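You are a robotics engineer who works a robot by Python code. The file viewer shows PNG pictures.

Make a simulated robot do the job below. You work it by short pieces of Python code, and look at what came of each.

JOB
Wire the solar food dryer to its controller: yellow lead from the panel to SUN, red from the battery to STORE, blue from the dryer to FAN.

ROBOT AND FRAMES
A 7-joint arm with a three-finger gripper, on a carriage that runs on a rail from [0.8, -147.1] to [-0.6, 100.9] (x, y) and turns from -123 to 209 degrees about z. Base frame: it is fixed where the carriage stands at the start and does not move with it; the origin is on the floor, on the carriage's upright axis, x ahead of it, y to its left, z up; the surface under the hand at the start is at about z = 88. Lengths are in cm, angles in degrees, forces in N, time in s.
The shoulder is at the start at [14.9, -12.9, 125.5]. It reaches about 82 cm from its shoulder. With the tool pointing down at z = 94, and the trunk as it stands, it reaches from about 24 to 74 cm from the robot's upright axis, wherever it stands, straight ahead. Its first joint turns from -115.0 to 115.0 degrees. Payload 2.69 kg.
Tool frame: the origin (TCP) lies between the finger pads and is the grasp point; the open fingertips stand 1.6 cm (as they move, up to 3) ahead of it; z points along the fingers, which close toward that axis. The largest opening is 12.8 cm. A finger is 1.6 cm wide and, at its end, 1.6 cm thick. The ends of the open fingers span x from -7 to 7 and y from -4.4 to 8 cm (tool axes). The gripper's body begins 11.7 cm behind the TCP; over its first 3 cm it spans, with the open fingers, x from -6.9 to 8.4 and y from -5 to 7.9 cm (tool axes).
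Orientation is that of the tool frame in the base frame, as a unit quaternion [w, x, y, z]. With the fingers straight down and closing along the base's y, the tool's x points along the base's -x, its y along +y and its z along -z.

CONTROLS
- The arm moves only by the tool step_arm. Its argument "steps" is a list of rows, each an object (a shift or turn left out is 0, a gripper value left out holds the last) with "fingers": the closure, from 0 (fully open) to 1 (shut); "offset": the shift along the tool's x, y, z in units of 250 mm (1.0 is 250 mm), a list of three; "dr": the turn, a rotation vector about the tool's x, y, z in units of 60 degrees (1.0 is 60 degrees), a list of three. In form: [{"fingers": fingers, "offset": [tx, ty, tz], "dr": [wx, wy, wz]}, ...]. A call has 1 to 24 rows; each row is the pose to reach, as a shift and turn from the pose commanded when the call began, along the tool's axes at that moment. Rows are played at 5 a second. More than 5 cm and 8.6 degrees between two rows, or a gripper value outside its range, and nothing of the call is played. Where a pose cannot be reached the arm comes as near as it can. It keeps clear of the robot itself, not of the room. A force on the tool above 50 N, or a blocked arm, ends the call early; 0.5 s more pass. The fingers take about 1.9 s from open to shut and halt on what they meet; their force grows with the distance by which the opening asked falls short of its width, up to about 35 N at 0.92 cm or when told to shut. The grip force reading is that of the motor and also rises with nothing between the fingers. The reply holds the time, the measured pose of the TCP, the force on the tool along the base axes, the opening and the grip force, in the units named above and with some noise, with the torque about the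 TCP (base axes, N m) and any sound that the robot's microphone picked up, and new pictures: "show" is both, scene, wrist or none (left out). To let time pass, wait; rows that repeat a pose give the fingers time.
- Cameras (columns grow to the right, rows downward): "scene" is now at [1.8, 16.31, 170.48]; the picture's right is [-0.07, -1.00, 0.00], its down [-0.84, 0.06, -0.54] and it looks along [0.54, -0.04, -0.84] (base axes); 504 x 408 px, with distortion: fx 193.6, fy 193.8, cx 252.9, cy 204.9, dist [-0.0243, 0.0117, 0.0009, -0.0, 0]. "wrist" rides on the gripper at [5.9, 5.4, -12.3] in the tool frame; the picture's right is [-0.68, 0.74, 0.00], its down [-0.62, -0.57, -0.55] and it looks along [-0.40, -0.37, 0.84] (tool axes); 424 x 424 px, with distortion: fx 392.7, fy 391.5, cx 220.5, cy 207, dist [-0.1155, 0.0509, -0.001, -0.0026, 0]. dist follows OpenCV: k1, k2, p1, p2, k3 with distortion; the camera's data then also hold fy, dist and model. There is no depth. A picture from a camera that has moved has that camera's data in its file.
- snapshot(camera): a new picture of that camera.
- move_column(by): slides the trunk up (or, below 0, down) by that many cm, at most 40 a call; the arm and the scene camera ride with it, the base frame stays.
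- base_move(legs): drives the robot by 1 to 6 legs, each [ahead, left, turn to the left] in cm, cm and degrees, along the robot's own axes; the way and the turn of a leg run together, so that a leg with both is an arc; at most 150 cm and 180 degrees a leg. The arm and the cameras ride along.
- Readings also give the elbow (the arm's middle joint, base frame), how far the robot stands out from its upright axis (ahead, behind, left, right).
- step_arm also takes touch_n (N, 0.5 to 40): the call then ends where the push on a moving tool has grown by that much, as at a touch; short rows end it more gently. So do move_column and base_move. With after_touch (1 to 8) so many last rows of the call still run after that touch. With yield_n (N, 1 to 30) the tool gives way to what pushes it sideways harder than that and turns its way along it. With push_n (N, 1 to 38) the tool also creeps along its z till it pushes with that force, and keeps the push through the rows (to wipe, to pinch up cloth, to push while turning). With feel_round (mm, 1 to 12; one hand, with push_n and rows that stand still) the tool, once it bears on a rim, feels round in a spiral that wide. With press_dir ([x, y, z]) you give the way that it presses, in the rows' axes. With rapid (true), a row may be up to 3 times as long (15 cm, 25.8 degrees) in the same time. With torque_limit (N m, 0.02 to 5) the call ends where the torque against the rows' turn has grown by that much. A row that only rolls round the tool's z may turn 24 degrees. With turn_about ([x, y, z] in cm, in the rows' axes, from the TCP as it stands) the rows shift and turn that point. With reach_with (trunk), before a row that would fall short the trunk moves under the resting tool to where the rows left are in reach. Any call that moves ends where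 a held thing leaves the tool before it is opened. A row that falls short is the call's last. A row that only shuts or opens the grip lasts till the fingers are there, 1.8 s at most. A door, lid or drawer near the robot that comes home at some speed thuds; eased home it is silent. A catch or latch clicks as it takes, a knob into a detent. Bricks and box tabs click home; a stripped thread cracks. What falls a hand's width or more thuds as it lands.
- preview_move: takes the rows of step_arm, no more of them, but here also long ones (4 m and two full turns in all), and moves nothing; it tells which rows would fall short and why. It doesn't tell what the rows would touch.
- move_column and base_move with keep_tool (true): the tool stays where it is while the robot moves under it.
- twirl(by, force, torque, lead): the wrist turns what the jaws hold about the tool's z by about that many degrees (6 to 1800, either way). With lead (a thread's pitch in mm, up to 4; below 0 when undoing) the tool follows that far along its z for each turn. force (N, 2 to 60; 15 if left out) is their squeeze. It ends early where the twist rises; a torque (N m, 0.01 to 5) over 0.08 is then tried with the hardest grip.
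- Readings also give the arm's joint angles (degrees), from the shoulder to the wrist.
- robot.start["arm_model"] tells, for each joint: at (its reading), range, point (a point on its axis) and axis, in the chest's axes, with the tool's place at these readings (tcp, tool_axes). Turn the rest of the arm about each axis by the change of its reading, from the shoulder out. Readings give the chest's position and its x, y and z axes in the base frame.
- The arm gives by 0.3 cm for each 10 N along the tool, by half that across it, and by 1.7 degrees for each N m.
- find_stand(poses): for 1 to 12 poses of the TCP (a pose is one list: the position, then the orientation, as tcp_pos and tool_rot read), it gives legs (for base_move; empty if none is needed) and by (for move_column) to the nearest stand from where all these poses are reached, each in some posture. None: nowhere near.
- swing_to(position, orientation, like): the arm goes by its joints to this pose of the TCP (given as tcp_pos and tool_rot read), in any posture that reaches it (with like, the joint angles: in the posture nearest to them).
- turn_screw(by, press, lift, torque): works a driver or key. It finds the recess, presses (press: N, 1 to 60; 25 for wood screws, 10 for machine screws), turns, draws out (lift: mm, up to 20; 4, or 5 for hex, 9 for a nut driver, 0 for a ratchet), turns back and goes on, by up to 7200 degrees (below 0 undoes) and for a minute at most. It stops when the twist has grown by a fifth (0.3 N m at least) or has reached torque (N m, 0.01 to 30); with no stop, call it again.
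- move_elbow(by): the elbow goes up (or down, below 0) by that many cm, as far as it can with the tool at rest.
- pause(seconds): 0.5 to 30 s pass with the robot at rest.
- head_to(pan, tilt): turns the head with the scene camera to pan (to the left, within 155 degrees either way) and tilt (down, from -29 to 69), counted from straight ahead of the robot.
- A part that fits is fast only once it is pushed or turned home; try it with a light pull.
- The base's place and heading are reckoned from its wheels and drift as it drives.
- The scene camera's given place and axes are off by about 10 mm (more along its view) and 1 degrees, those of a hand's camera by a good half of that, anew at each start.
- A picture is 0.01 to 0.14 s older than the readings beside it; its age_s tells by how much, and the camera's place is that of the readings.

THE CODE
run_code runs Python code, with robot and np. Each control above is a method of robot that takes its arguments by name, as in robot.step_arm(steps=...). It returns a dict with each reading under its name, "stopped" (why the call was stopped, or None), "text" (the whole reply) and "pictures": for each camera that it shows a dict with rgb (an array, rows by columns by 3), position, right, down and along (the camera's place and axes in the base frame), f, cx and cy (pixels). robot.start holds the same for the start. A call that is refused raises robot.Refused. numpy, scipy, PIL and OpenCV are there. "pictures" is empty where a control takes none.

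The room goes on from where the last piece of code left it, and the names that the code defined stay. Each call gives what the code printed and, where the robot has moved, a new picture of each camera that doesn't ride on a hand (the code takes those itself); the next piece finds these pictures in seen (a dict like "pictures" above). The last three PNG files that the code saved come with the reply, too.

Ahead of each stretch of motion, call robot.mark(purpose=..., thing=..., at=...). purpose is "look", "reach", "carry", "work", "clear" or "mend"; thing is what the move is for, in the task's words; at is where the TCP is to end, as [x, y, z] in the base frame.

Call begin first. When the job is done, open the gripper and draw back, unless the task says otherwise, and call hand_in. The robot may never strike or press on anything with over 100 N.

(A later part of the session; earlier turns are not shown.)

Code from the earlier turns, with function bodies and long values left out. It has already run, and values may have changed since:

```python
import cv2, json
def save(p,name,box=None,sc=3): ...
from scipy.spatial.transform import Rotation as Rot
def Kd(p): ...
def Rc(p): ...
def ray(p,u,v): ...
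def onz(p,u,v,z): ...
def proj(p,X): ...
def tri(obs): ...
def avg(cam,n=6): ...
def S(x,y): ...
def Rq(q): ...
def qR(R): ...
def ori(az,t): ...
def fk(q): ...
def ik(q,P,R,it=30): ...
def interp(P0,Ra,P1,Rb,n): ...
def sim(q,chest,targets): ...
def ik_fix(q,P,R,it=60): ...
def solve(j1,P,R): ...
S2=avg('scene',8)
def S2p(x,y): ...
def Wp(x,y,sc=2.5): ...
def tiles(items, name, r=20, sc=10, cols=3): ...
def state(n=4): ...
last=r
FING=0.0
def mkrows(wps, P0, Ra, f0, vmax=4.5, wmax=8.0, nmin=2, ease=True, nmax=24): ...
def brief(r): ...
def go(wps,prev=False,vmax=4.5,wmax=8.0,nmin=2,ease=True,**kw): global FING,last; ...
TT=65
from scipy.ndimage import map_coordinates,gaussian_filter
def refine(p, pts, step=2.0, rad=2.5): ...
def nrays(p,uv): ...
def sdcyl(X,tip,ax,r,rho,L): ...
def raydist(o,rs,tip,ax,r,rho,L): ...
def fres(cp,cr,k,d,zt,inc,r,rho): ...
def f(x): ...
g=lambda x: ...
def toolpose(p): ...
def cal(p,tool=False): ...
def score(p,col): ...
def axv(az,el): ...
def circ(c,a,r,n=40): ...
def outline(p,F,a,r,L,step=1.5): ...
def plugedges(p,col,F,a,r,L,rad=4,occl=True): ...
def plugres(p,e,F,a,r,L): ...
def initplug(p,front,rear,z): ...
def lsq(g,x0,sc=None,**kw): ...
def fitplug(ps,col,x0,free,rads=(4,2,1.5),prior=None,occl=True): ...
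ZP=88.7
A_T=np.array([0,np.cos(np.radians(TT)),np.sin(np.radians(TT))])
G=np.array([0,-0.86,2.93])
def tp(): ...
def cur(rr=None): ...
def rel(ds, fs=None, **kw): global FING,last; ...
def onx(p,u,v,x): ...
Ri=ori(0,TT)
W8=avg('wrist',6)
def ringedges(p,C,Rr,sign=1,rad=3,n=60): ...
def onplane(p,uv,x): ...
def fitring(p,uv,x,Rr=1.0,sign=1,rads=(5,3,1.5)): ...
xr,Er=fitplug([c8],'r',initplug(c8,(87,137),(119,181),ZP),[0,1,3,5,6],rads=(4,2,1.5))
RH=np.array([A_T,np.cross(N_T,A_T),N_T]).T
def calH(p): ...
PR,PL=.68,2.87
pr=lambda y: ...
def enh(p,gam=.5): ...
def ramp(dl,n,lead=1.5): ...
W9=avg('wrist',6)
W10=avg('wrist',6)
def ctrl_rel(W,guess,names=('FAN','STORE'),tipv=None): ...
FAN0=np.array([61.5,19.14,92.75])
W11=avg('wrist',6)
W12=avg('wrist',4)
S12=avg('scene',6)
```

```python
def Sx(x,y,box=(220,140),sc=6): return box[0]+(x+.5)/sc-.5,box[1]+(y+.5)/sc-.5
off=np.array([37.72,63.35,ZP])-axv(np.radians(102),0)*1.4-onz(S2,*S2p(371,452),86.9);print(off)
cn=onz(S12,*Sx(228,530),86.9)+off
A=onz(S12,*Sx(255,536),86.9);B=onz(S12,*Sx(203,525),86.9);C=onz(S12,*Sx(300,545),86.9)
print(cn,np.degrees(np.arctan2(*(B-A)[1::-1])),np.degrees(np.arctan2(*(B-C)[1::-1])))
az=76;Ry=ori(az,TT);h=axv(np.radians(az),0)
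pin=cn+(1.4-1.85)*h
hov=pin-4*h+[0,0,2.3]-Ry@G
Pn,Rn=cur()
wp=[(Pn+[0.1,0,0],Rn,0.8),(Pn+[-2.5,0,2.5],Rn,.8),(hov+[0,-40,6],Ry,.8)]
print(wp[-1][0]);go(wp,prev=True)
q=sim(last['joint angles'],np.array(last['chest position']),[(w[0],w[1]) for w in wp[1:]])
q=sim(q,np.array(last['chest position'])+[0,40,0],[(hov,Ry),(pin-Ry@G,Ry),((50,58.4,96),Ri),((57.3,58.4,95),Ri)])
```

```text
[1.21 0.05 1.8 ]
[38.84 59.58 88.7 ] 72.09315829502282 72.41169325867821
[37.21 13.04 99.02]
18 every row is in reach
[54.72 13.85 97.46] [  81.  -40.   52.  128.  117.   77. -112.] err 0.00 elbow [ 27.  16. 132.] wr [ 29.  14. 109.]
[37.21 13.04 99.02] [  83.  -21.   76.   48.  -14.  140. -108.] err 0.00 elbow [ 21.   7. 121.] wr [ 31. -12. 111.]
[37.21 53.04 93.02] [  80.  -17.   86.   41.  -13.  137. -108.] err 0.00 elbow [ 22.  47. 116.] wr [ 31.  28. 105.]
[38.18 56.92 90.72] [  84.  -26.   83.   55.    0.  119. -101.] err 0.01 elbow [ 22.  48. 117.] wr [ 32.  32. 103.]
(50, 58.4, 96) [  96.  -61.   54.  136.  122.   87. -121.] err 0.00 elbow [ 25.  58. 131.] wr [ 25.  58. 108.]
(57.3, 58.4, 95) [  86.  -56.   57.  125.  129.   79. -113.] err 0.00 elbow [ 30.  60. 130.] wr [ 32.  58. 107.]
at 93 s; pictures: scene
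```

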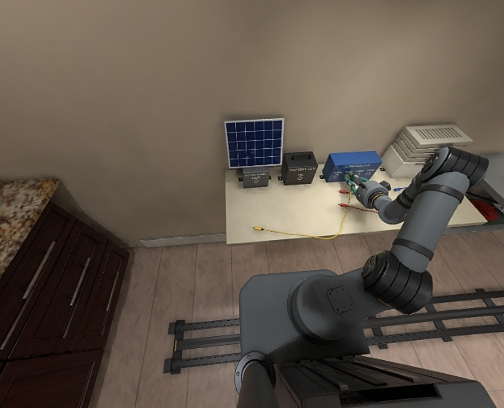

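```python
az=73;Ry=ori(az,TT);h=axv(np.radians(az),0)
pin=cn+(1.4-1.85)*h
hov=pin-4*h+[0,0,2.3]-Ry@G
wp=[(Pn+[0.15,0,0],Rn,0.8),(Pn+[-2.5,0,2.5],Rn,.8),(hov+[0,-36,5],Ry,.8)]
robot.mark(purpose='clear',thing='yellow lead in SUN',at=[float(v) for v in wp[-1][0]])
go(wp)
W13=avg('wrist',4)
robot.mark(purpose='reach',thing='yellow lead, second plug',at=[float(v) for v in pin-Ry@G])
last=robot.base_move(legs=[[-0.5,36,0]]);print(last['text'])
W14=avg('wrist',4);S14=avg('scene',6)
save(W13,'a.png',None,2);save(W14,'b.png',None,2)
save(S14,'c.png',(280,130,500,270),6)
```

```text
time: 102.5
tcp_pos: [36.72, 17.31, 97.92]
tool_rot: [0.077, 0.129, 0.833, 0.532]
wrist_force: [-1.1, 0.2, 0.2]
ft_torque: [0.0, -0.02, -0.01]
gripper_width: 2.56
grasp_force: 0.0
joint angles: [86.5, -27.1, 67.4, 72.1, 3.0, 116.0, -99.7]
elbow: [20.31, 8.43, 125.18]
joints allow a turn about the tool's z of: [280.0, -70.0]
trunk travel left (down, up): [-79.2, 19.8]
robot x, y, heading: [-0.5, 48.23, -0.7]
stands out: [41.0, 21.9, 73.9, 216.4]
chest position: [-0.31, 48.16, 117.41]
chest axes: [[1.0, -0.0094, 0.0002], [0.0094, 1.0, 0.0001], [-0.0002, -0.0001, 1.0]]
head pan, tilt: [-4.2, 57.0]
time: 104.7
tcp_pos: [36.46, 52.96, 98.17]
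tool_rot: [0.076, 0.126, 0.834, 0.531]
wrist_force: [-0.6, 0.2, 0.3]
ft_torque: [-0.03, 0.04, -0.02]
gripper_width: 2.56
grasp_force: 0.0
joint angles: [86.4, -27.0, 67.5, 71.8, 2.6, 116.5, -100.0]
elbow: [20.52, 44.17, 125.17]
trunk travel left (down, up): [-79.2, 19.8]
robot x, y, heading: [-0.41, 83.83, -0.6]
stands out: [41.0, 21.8, 38.2, 252.1]
chest position: [-0.66, 84.14, 117.52]
chest axes: [[0.9999, -0.0109, 0.0007], [0.0109, 0.9999, -0.002], [-0.0006, 0.002, 1.0]]
head pan, tilt: [-4.1, 57.0]
at 105 s; pictures: scene, a.png, b.png, c.png
```

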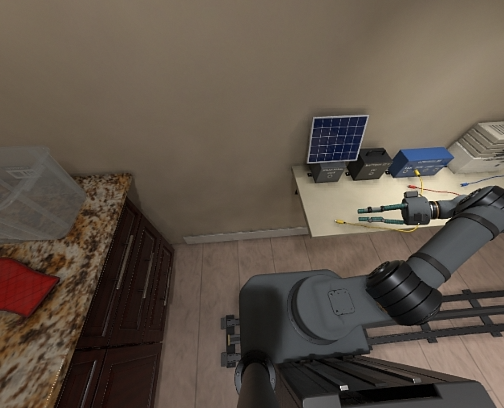

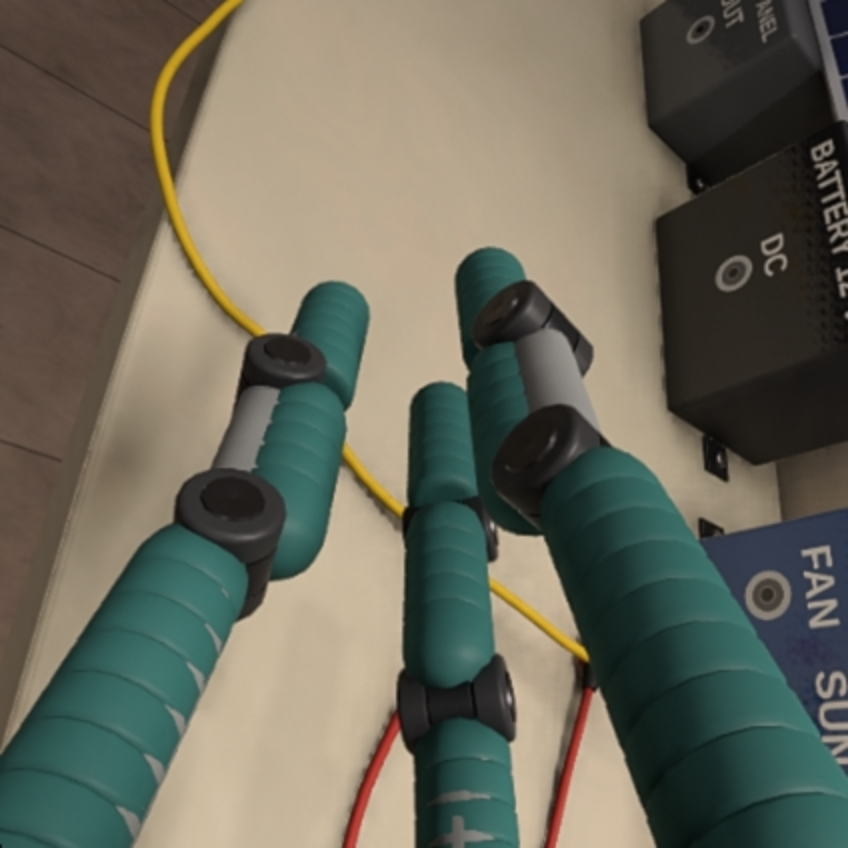

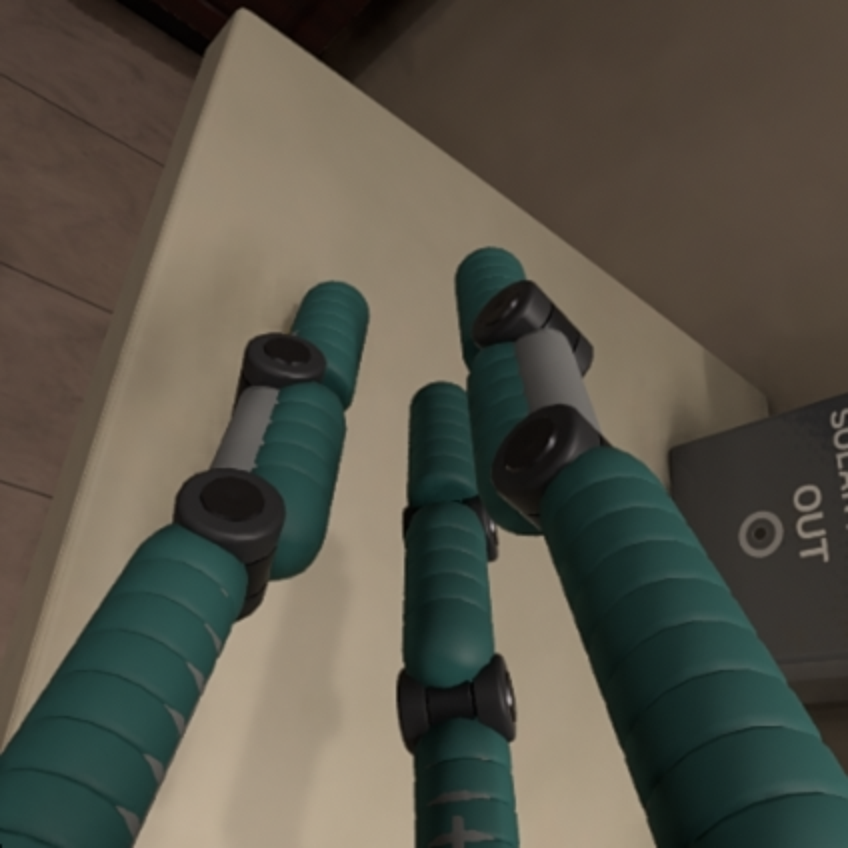

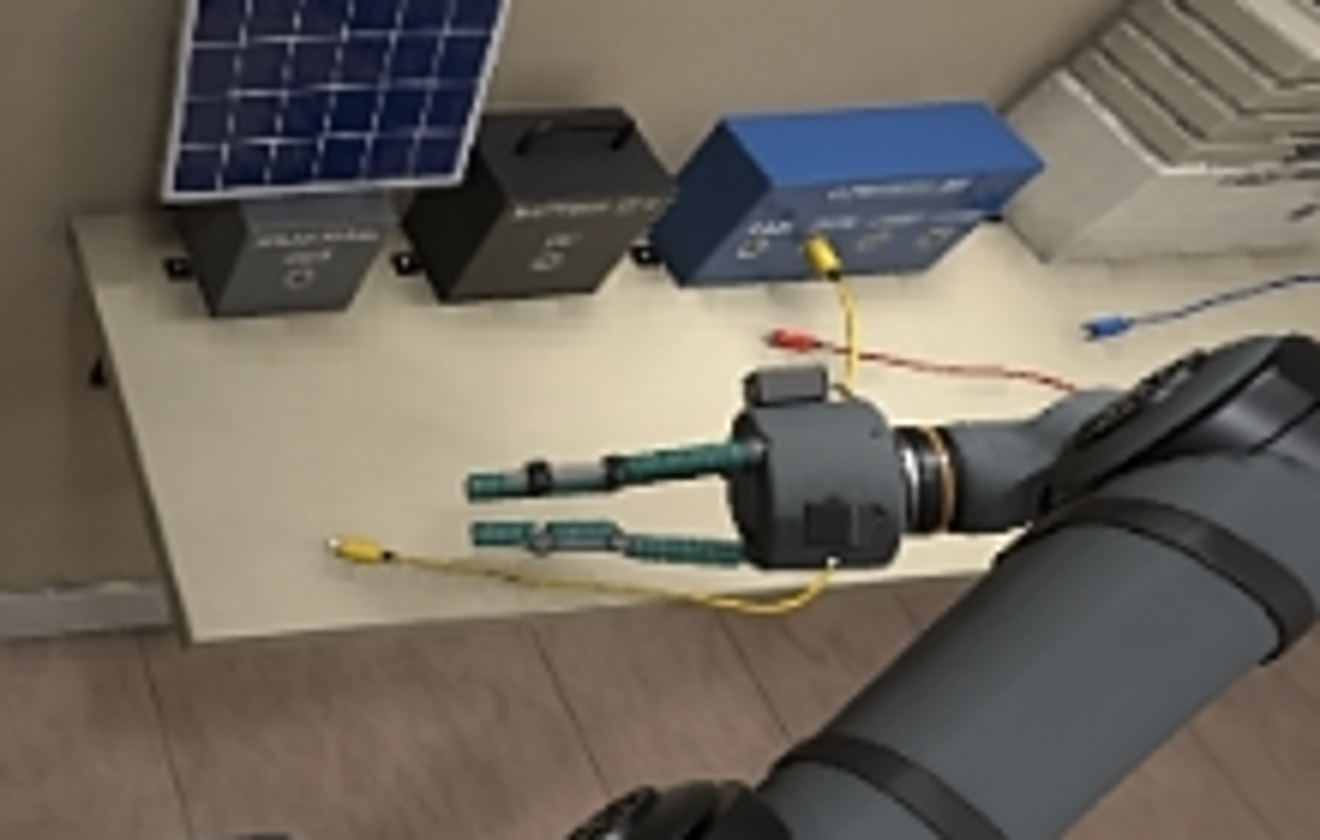

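```python
go([(hov,Ry,.8)],vmax=2.0)
W15=avg('wrist',6);c15=cal(W15)
F0=cn+h*1.4
xf,Ef=fitplug([c15],'y',[*F0,np.radians(az),0,PR,PL],[0,1,3],rads=(14,8,3,1.5))
xf2,Ef=fitplug([c15],'y',xf,[0,1,3,5,6],rads=(1.5,))
P,R=toolpose(W15);print(P,P+R@G)
save(W15,'a.png',None,2)
tiles([(c15,proj(c15,cn)[0],Ef[0])],'b.png',r=45,sc=6)
c13,c14=cal(W13),cal(W14)
print(fitring(c14,Wp(761,533,2),61.5,1.11,rads=(3,1.5))[:2],fitring(c13,Wp(733,272,2),61.5,1.11,rads=(3,1.5))[:2],fitring(c13,Wp(768,595,2),61.5,1.11,rads=(3,1.5))[:2],onx(c13,*Wp(701,29,2),61.5))
```

```text
time: 105.8
tcp_pos: [37.0, 52.89, 92.92]
tool_rot: [0.08, 0.125, 0.833, 0.533]
wrist_force: [0.6, 0.8, -0.4]
ft_torque: [-0.03, 0.02, -0.01]
gripper_width: 2.56
grasp_force: 0.1
joint angles: [84.1, -24.6, 75.8, 67.2, 4.6, 112.6, -100.8]
elbow: [21.33, 43.09, 121.21]
joints allow a turn about the tool's z of: [280.0, -70.0]
trunk travel left (down, up): [-79.2, 19.8]
robot x, y, heading: [-0.41, 83.82, -0.6]
stands out: [41.5, 21.8, 38.3, 252.1]
chest position: [-0.53, 83.76, 117.37]
chest axes: [[0.9999, -0.0109, 0.0002], [0.0109, 0.9999, 0.0001], [-0.0002, -0.0001, 1.0]]
head pan, tilt: [-4.2, 57.0]
fit [38.98 60.71 88.7 ] az,el [73.55  0.  ] r,L [0.68 2.87] n [73] mad 0.25
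fit [38.98 60.72 88.7 ] az,el [73.7  0. ] r,L [0.67 2.84] n [74] mad 0.14
[36.96 52.67 92.96] [37.64 54.86 90.95]
(array([61.5 , 58.24, 92.63]), np.float64(1.1236257171793649)) (array([61.5 , 37.26, 92.77]), np.float64(1.1217511638746427)) (array([61.5 , 19.22, 92.82]), np.float64(1.1129033982571146)) [61.5  58.47 92.79]
at 106 s; pictures: scene, a.png, b.png
```

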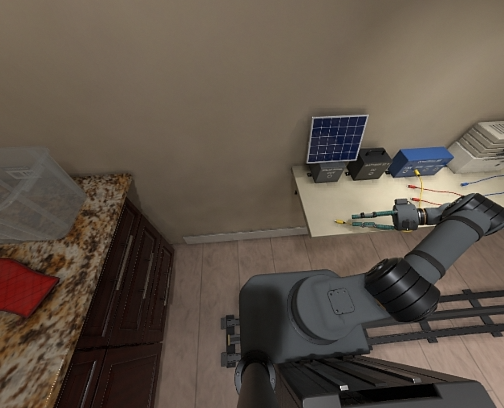

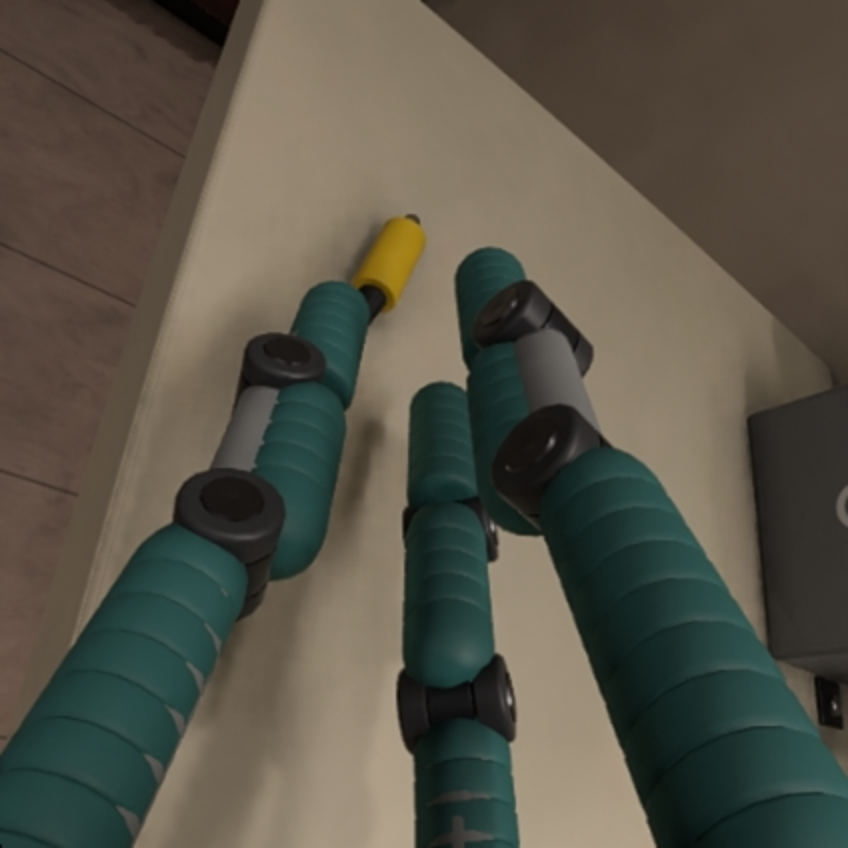

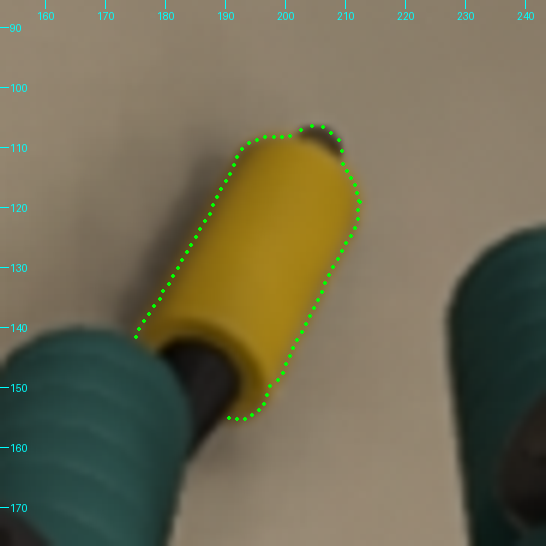

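```python
def show(r): print('\n'.join(l for l in r['text'].split('\n') if not l.startswith(('trunk','robot x','stands','chest','head','joints allow','elbow'))))
def descend(W,xf,s=1.85,path=((2.8,1.75),(1.8,1.3),(.9,.9),(.3,.65),(0,.5))):
    global last
    P,R=toolpose(W);h=axv(xf[3],0);Rg=ori(np.degrees(xf[3]),TT);pin=xf[:3]-s*h
    rv=Rot.from_matrix(R.T@Rg).as_rotvec();rows=[]
    pts=list(path)+[(0,.5-.1*(i+1)) for i in range(9)]
    for i,(b,u) in enumerate(pts):
        k=min(1,(i+1)/3);Rk=R@Rot.from_rotvec(rv*k).as_matrix()
        T=pin-b*h+[0,0,u]-Rk@G
        rows.append(dict(fingers=FING,offset=[float(v) for v in R.T@(T-P)/25],dr=[float(v) for v in np.degrees(rv*k)/60]))
    last=robot.step_arm(steps=rows,touch_n=2.5);show(last)
def inhand(W,col,x0=(1.9,0,-.1,0,0),free=(0,1,2,3,4),rads=(4,2,1.5),prior=None):
    return fitplug([calH(W)],col,[*x0,PR,PL],list(free),rads=rads,prior=prior or pr)
descend(W15,xf2)
W16=avg('wrist',4);P,R=toolpose(W16);print(P+R@G)
xh,Eh=inhand(W16,'y',(1.85,0,-.2,0,0),(0,1,3),(6,3,1.5),lambda y:np.zeros(0))
save(W16,'a.png',(120,100,300,280),4)
```

```text
time: 109.3
tcp_pos: [37.92, 57.19, 90.87]
tool_rot: [0.075, 0.118, 0.834, 0.534]
wrist_force: [-0.7, 0.4, -0.3]
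ft_torque: [0.02, 0.01, 0.0]
gripper_width: 2.56
grasp_force: 0.0
joint angles: [83.9, -28.5, 74.9, 77.3, 12.9, 101.6, -100.4]
stopped in row 11: the force on the tool changed by as much as was asked; the commanded pose now lies on the row's line, as far along as the tool got
[38.52 59.19 88.86]
fit [ 1.61 -0.08 -0.2 ] az,el [0.17 0.  ] r,L [0.68 2.87] n [66] mad 0.11
at 109 s; pictures: scene, a.png
```

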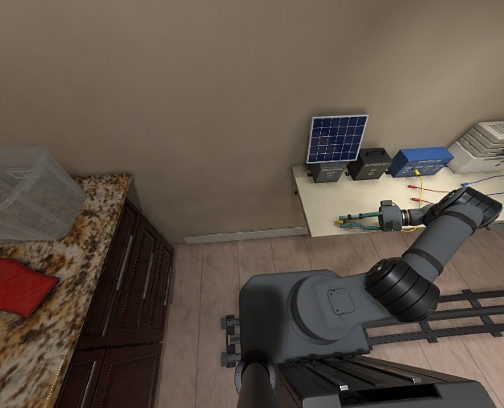

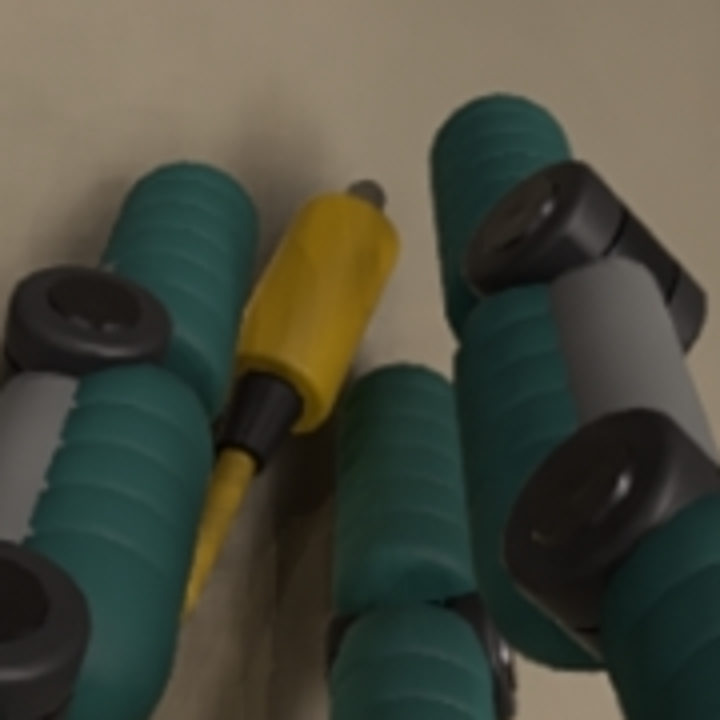

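```python
def grip(xh,s=1.82):
    R=tp()[1]@RH
    d=R@np.array([xh[0]-s,xh[1],0]);d[2]=-.14
    rel([d*[1,1,.3]]+[d]*5,[.8,.8,.86,.93,1,1])
grip(xh)
W17=avg('wrist',4)
xh,Eh=inhand(W17,'y')
save(W17,'a.png',(120,100,300,280),4)
TIP=G+RH@np.array([xh[0]+.9,0,-0.04])
sk=np.array([61.5,58.25,92.7])
Pn,Rn=cur()
wp=[(Pn+[0.5,0,4],Rn,1),(sk+[-3.2,0,0.2]-Ri@TIP,Ri,1)]
go(wp,prev=True)
```

```text
time: 120.5
tcp_pos: [37.9, 56.89, 90.82]
tool_rot: [0.076, 0.118, 0.835, 0.532]
wrist_force: [0.2, -0.1, 1.0]
mean force: [-0.04, -0.06, -0.1]
ft_torque: [0.03, 0.01, 0.01]
gripper_width: 1.64
grasp_force: 34.9
joint angles: [83.8, -28.2, 75.0, 76.7, 12.5, 101.7, -100.3]
fit [ 1.96 -0.   -0.09] az,el [1.01 2.63] r,L [0.68 2.87] n [41] mad 0.18
16 every row is in reach
at 125 s; pictures: scene, a.png
```

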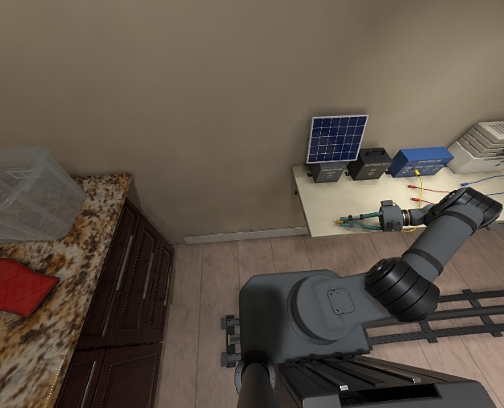

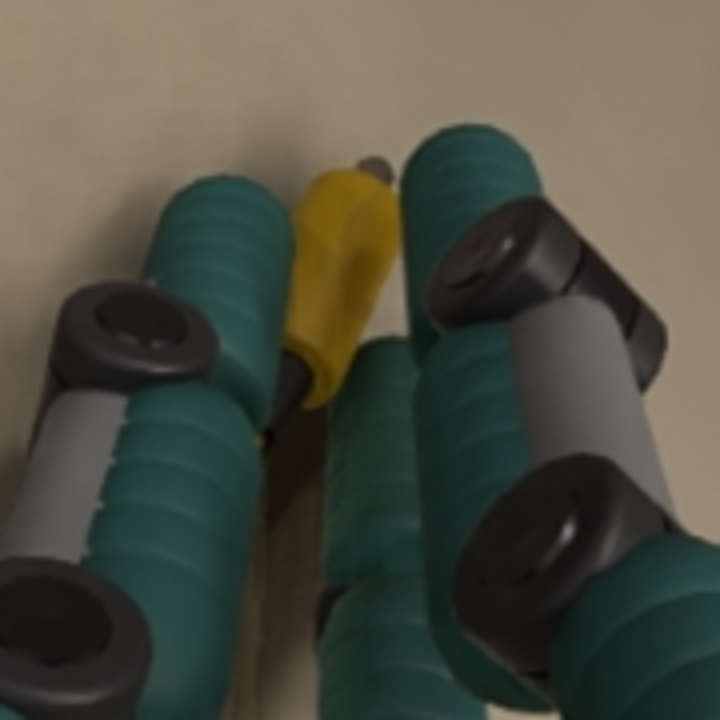

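```python
robot.mark(purpose='carry',thing='yellow lead to the panel',at=[float(v) for v in sk-Ri@TIP])
go(wp,wmax=7)
W18=avg('wrist',6);c18=cal(W18)
def sock_rel(W,guess,RR=1.115,rads=(8,4,2,1.5)):
    c=cal(W);P,R=toolpose(W);tip=P+R@TIP
    C,Rr,e,m=fitring(c,proj(c,guess)[0],guess[0],1.11,rads=rads)
    C2,R2,e2,m2=fitring(c,proj(c,C)[0],guess[0],.755,-1,(2,1.5))
    o=c['position'];Cs=o+(C-o)*(1.115+.754)/(Rr+R2)
    print('ring',C,round(Rr,3),round(R2,3),len(e),len(e2),round(m,3),'rel by plane',C-tip,'rel by size',Cs-tip)
    return C-tip,Cs-tip,list(e)+list(e2)
print('ref');sock_rel(W8,np.array([61.5,13.7,92.7]));sock_rel(W8,np.array([61.5,8.3,92.7]));sock_rel(W9,np.array([61.5,19.1,92.7]))
a,b,e=sock_rel(W18,sk)
xh,Eh=inhand(W18,'y')
save(W18,'a.png',None,2)
tiles([(enh(W18),(215,130),e+list(Eh[0]))],'b.png',r=70,sc=6)
```

```text
time: 130.2
tcp_pos: [53.11, 58.38, 94.76]
tool_rot: [0.379, 0.595, 0.6, 0.376]
wrist_force: [-0.6, -0.3, 0.4]
ft_torque: [-0.03, 0.0, 0.01]
gripper_width: 1.64
grasp_force: 35.1
joint angles: [79.6, -53.3, 57.4, 141.2, 125.7, 97.8, -128.5]
elbow: [31.59, 56.63, 130.01]
joints allow a turn about the tool's z of: [310.0, -60.0]
trunk travel left (down, up): [-79.2, 19.8]
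robot x, y, heading: [-0.41, 83.82, -0.6]
stands out: [57.5, 21.8, 38.3, 252.1]
chest position: [-0.5, 83.78, 117.32]
chest axes: [[0.9999, -0.011, -0.0001], [0.011, 0.9999, 0.0], [0.0001, 0.0, 1.0]]
head pan, tilt: [-4.2, 57.0]
ref
ring [61.5  13.71 92.71] 1.116 0.757 60 60 0.006 rel by plane [ 4.16  0.52 -0.04] rel by size [ 4.11  0.53 -0.01]
ring [61.5   8.3  92.71] 1.111 0.755 60 60 0.007 rel by plane [ 4.16 -4.89 -0.03] rel by size [ 4.18 -4.9  -0.05]
ring [61.5  19.14 92.76] 1.12 0.752 60 60 0.005 rel by plane [ 0.73  5.32 -0.2 ] rel by size [ 0.71  5.33 -0.18]
ring [61.5  57.96 92.65] 1.131 0.763 60 60 0.007 rel by plane [ 3.38 -0.3  -0.05] rel by size [ 3.14 -0.22  0.12]
fit [ 1.97  0.   -0.11] az,el [ 0.05 -1.31] r,L [0.68 2.87] n [39] mad 0.09
at 134 s; pictures: scene, a.png, b.png
```

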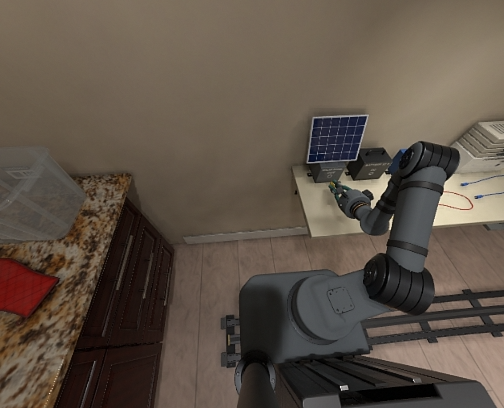

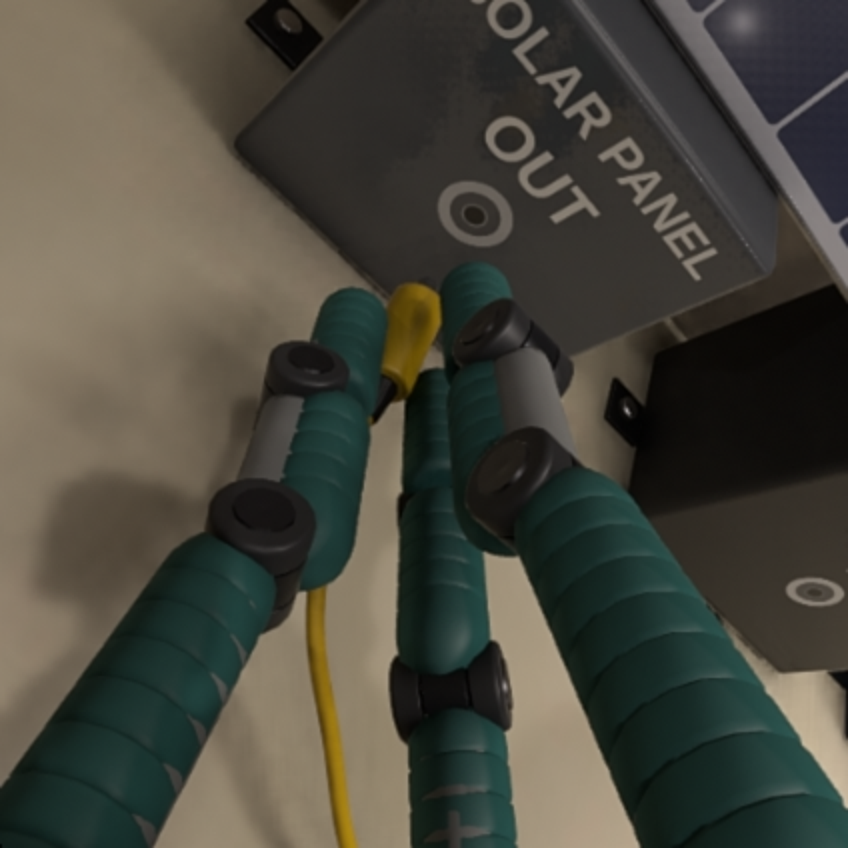

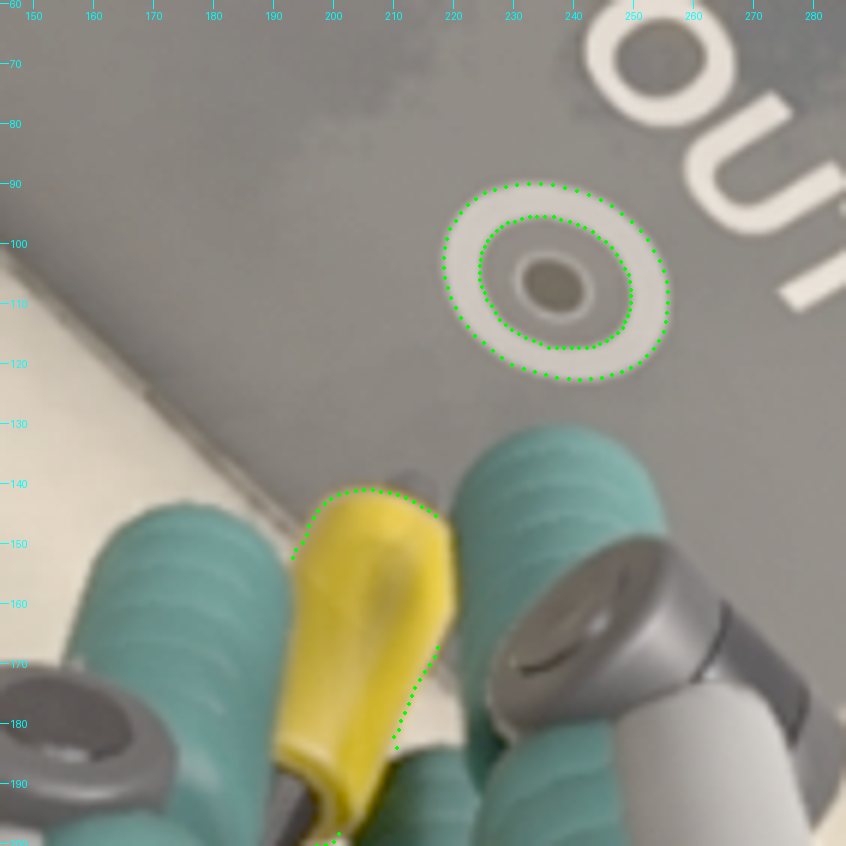

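```python
TIP=G+RH@np.array([2.85,0,-0.05])
rel(ramp([1.9,-.24,.08],3))
W19=avg('wrist',6)
a,b,e=sock_rel(W19,np.array([61.35,58.0,92.75]),rads=(5,2,1.5))
tiles([(enh(W19),(215,130),e)],'b.png',r=50,sc=7)
```

```text
time: 137.1
tcp_pos: [55.06, 58.26, 94.93]
tool_rot: [0.378, 0.595, 0.6, 0.378]
wrist_force: [-0.2, -0.5, -0.3]
ft_torque: [0.03, -0.02, 0.0]
gripper_width: 1.64
grasp_force: 35.1
joint angles: [76.5, -50.5, 56.8, 138.5, 127.2, 94.0, -125.4]
ring [61.35 57.85 92.86] 1.119 0.753 45 47 0.005 rel by plane [ 1.24 -0.01  0.03] rel by size [1.21 0.   0.05]
at 140 s; pictures: scene, b.png
```

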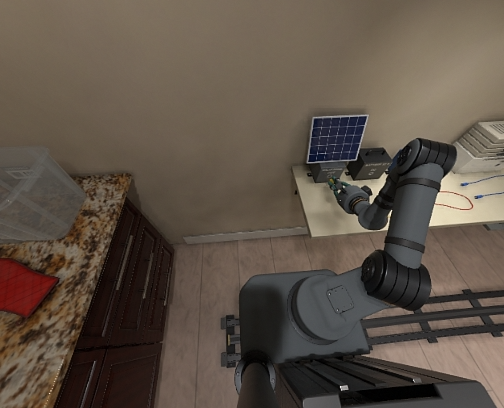

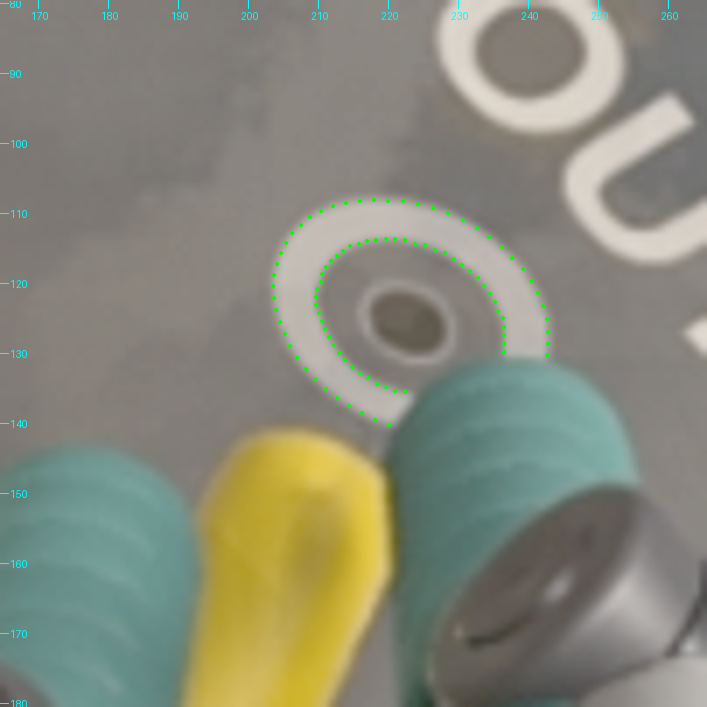

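```python
def enter(rl,extra=0.5):
    L=rl[0]+extra;n=int(np.ceil(L/.22))
    return rel([[L*(i+1)/n,rl[1]*min(1,(i+1)/2),rl[2]*min(1,(i+1)/2)] for i in range(n)]+[[L,rl[1],rl[2]]]*2,touch_n=6)
def home(): return rel([[0,0,0]]*8,push_n=22,press_dir=[float(v) for v in A_T])
def tug(b=1.5): return rel([[-.4,0,0],[-.8,0,0],[-1.1,0,0],[-1.35,0,0]]+[[-b,0,0]]*4)
robot.mark(purpose='work',thing='yellow lead into the panel socket',at=[57.1,58.2,94.9])
r_=enter([1.22,0,.03])
if r_['stopped'] is None and abs(r_['wrist_force'][0])<4.5:
    r_=home()
W20=avg('wrist',4)
save(W20,'a.png',(120,80,300,260),5)
```

```text
time: 144.1
tcp_pos: [56.32, 58.17, 94.99]
tool_rot: [0.377, 0.596, 0.599, 0.378]
wrist_force: [-0.1, 0.3, 0.2]
mean force: [-5.74, 1.4, 0.88]
ft_torque: [0.03, -0.02, 0.03]
gripper_width: 1.64
grasp_force: 34.9
joint angles: [74.1, -48.6, 56.4, 136.8, 128.5, 91.3, -123.2]
stopped in row 10: the force on the tool changed by as much as was asked; the commanded pose now lies on the row's line, as far along as the tool got
at 146 s; pictures: scene, a.png
```

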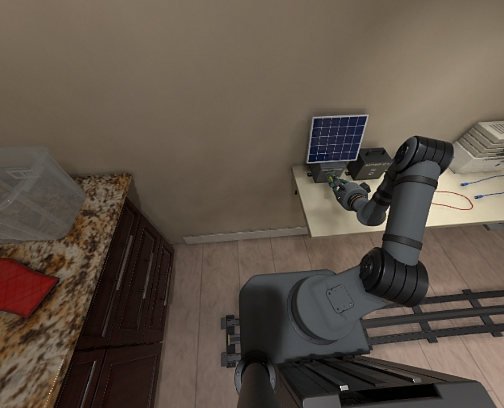

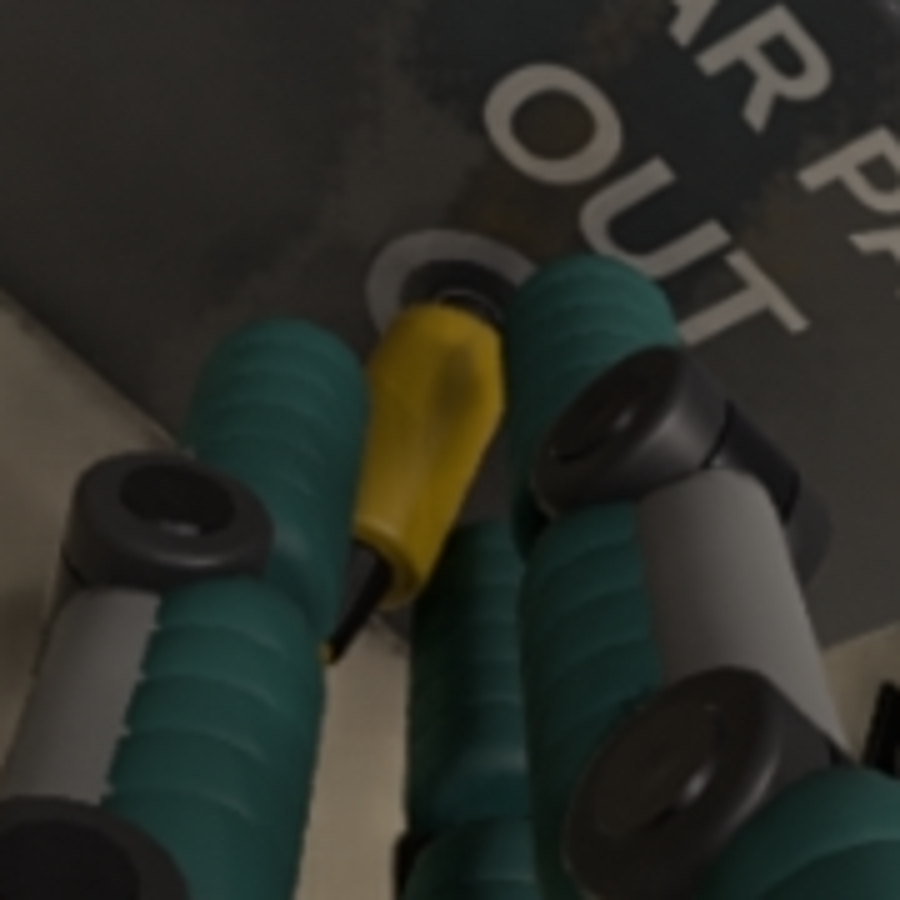

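```python
def track(Wa,rela,Wb,guess,box=(-4,5,-0.2,6.5)):
    # socket minus pin tip in Wb, from the face's texture; Wa has socket minus tip = rela
    def cam(W,rl):
        c=cal(W);P,R=toolpose(W);c['position']=c['position']-(P+R@TIP)-np.array(rl);return c
    yy,zz=np.meshgrid(np.arange(box[0],box[1],.04),np.arange(box[2],box[3],.04));X=np.c_[0*yy.ravel(),yy.ravel(),zz.ravel()]
    def prep(W):
        im=W['rgb'].astype(float);m=(im[...,1]>im[...,0]*1.35+4)&(im[...,1]>im[...,2]*.93)
        m[140:,:270]=True;m[125:,215:300]=True;m[230:,:]=True
        m=cv2.dilate(m.astype(np.uint8),np.ones((7,7)))>0
        return im[...,0]*.6+im[...,1]*.4,m
    (ga,ma),(gb,mb)=prep(Wa),prep(Wb)
    ua=proj(cam(Wa,rela),X);x=np.array(guess,float)
    for sg in (3,1.5,.7):
        A=gaussian_filter(ga,sg);B=gaussian_filter(gb,sg);ub=proj(cam(Wb,x),X)
        ok=np.all((ua>4)&(ua<419)&(ub>8)&(ub<415),1)
        ok[ok]=~ma[ua[ok,1].astype(int),ua[ok,0].astype(int)]&~mb[ub[ok,1].astype(int),ub[ok,0].astype(int)]
        va=map_coordinates(A,ua[ok].T[::-1],order=1);va=(va-va.mean())/va.std();Xo=X[ok]
        def g(v):
            vb=map_coordinates(B,proj(cam(Wb,v),Xo).T[::-1],order=1,mode='nearest');return (vb-vb.mean())/vb.std()-va
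        s=lsq(g,x,[1,1,1],loss='soft_l1',f_scale=.3,max_nfev=25);x=s.x
    print('socket-tip',x,'res %.2f'%np.std(s.fun),ok.sum());return x
track(W19,[1.22,0,.04],W20,[0,0,0])
track(W18,[3.2,-.24,.08],W19,[1.22,0,.04])
TIPs=TIP;TIP=G+RH@np.array([2.83,0,-0.06])
track(W9,[.75,-.08,-.14],W10,[-.47,0,0]);track(W9,[.75,-.08,-.14],W11,[-.8,0,0]);TIP=TIPs
xh,Eh=inhand(W20,'y')
```

```text
socket-tip [-0.24  0.01 -0.04] res 0.23 25568
socket-tip [ 1.26 -0.02 -0.01] res 0.19 27817
socket-tip [-0.45 -0.01  0.06] res 0.21 25734
socket-tip [-0.85 -0.02  0.06] res 0.24 24647
fit [ 2.09  0.   -0.12] az,el [3.54 2.91] r,L [0.68 2.87] n [29] mad 0.12
at 146 s; pictures: none, as the robot has not moved
```

```python
r_=home()
W21=avg('wrist',3);d_=track(W19,[1.22,0,.04],W21,[-.8,0,0])
if 'snap' in r_['text'] and d_[0]<-.75:
    tug();W22=avg('wrist',3);track(W19,[1.22,0,.04],W22,d_)
    save(W22,'a.png',(120,80,300,260),5)
else: save(W21,'a.png',(120,80,300,260),5)
```

```text
time: 150.7
tcp_pos: [56.99, 58.07, 94.97]
tool_rot: [0.374, 0.599, 0.601, 0.375]
wrist_force: [-21.7, 0.2, 6.0]
mean force: [-14.24, 0.81, 3.29]
ft_torque: [0.04, 0.27, 0.05]
gripper_width: 1.64
grasp_force: 35.2
joint angles: [72.0, -46.7, 55.7, 135.8, 129.9, 88.1, -121.0]
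heard: snap
socket-tip [-0.82 -0.   -0.01] res 0.29 24004
time: 155.8
tcp_pos: [56.98, 58.2, 94.99]
tool_rot: [0.38, 0.595, 0.597, 0.381]
wrist_force: [5.2, -0.3, 2.1]
mean force: [5.39, -0.21, 1.69]
ft_torque: [-0.02, -0.16, -0.02]
gripper_width: 1.64
grasp_force: 34.8
joint angles: [73.5, -48.2, 56.9, 136.1, 128.7, 91.8, -123.3]
socket-tip [-0.79 -0.01 -0.01] res 0.29 24251
at 158 s; pictures: scene, a.png
```

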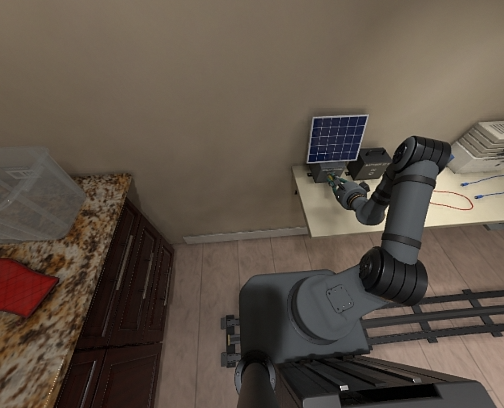

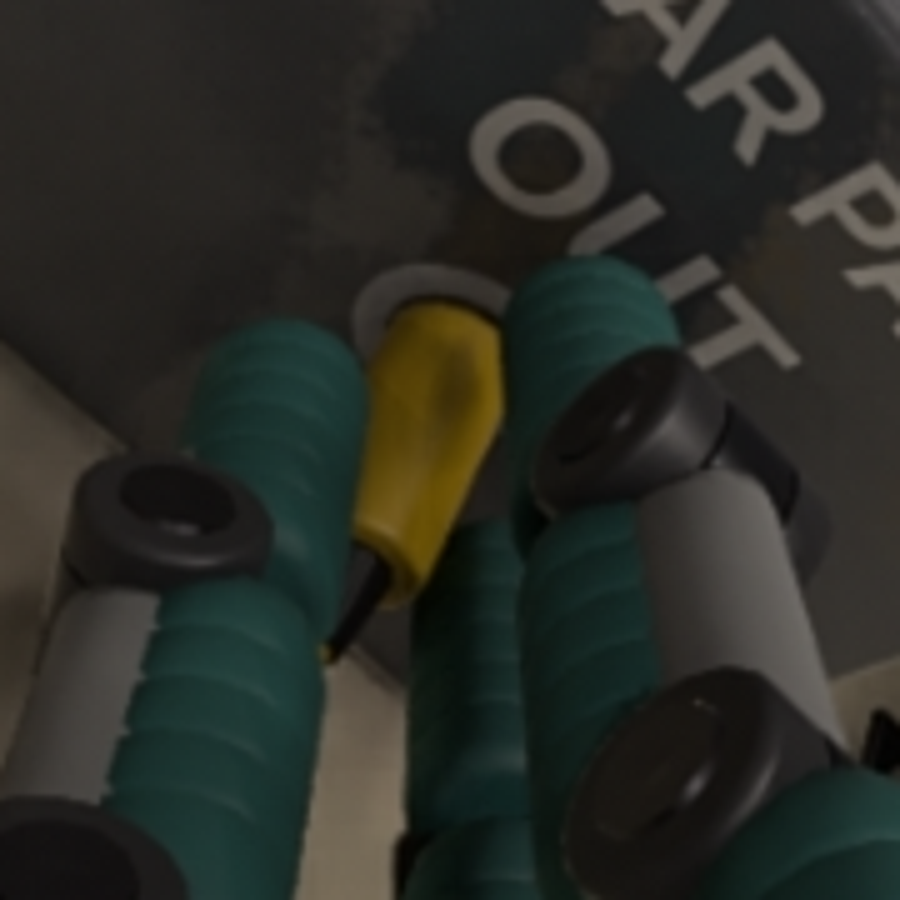

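```python
az=72.5;Ry=ori(az,TT);h=axv(np.radians(az),0)
pin=xr[:3]-1.85*h
pre=pin-7.5*h+[0,0,7]-Ry@G
Pn,Rn=cur()
wp=[(Pn+[0.25,0,0],Rn,0.8),(Pn+[-2.5,0,2.5],Rn,.8),(pre+[-.3,53,0],Ry,.8)]
print(wp[-1][0]);go(wp,prev=True)
q=sim(last['joint angles'],np.array(last['chest position']),[(w[0],w[1]) for w in wp[1:]])
q=sim(q,np.array(last['chest position'])+[0,-53,0],[(pin-Ry@G,Ry),((53,2.8,95),Ri),((57.3,2.8,95),Ri)])
```

```text
[51.23 59.8  97.72]
17 every row is in reach
[54.48 58.14 97.42] [  77.  -49.   51.  142.  127.   93. -124.] err 0.00 elbow [ 31.  57. 133.] wr [ 29.  58. 109.]
[51.23 59.8  97.72] [ 72. -27.  70.  66.  19. 108. -87.] err 0.00 elbow [ 30.  49. 124.] wr [ 44.  36. 110.]
[53.79 13.95 90.72] [ 69. -32.  77.  72.  33.  93. -88.] err 0.00 elbow [ 34.  -1. 121.] wr [ 46. -10. 103.]
(53, 2.8, 95) [  83.  -51.   57.  138.  123.   92. -125.] err 0.00 elbow [ 30.   2. 130.] wr [ 28.   3. 107.]
(57.3, 2.8, 95) [  76.  -47.   57.  132.  127.   86. -119.] err 0.00 elbow [ 32.   3. 130.] wr [ 32.   3. 107.]
at 161 s; pictures: scene
```

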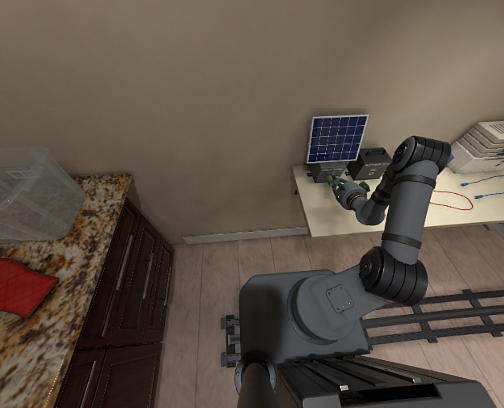

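```python
robot.mark(purpose='clear',thing='yellow lead in the panel',at=[float(v) for v in wp[-1][0]])
go(wp)
W23=avg('wrist',4);S23=avg('scene',4)
robot.mark(purpose='reach',thing='red lead, far plug',at=[float(v) for v in pin-Ry@G])
last=robot.base_move(legs=[[0.8,-53,0]]);print(last['text'])
W24=avg('wrist',4);S24=avg('scene',6)
save(S23,'a.png',(280,130,500,270),5);save(W24,'b.png',None,2)
save(S24,'c.png',(150,130,370,270),6)
```

```text
time: 166.1
tcp_pos: [50.91, 59.77, 97.77]
tool_rot: [0.074, 0.13, 0.835, 0.53]
wrist_force: [-0.1, -0.1, -0.2]
ft_torque: [0.03, -0.02, -0.02]
gripper_width: 2.53
grasp_force: 0.1
joint angles: [72.3, -28.2, 70.9, 64.1, 17.8, 109.3, -85.6]
elbow: [30.36, 48.76, 123.46]
joints allow a turn about the tool's z of: [270.0, -90.0]
trunk travel left (down, up): [-79.2, 19.8]
robot x, y, heading: [-0.41, 83.82, -0.6]
stands out: [55.5, 21.9, 38.3, 252.1]
chest position: [-0.55, 83.83, 117.6]
chest axes: [[0.9999, -0.011, 0.0001], [0.011, 0.9999, 0.0], [-0.0001, 0.0, 1.0]]
head pan, tilt: [-4.2, 57.0]
time: 169.5
tcp_pos: [51.28, 7.2, 97.74]
tool_rot: [0.076, 0.131, 0.834, 0.53]
wrist_force: [-0.5, -0.7, 0.2]
ft_torque: [0.0, 0.0, -0.01]
gripper_width: 2.53
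grasp_force: 0.1
joint angles: [72.4, -28.2, 70.8, 64.4, 18.2, 109.0, -85.6]
elbow: [30.37, -3.59, 124.12]
trunk travel left (down, up): [-79.3, 19.7]
robot x, y, heading: [-0.29, 31.38, -0.5]
stands out: [55.4, 21.9, 90.7, 199.6]
chest position: [-0.25, 31.29, 117.62]
chest axes: [[0.9999, -0.011, 0.0], [0.011, 0.9999, 0.0003], [0.0, -0.0003, 1.0]]
head pan, tilt: [-4.2, 57.0]
at 169 s; pictures: scene, a.png, b.png, c.png
```

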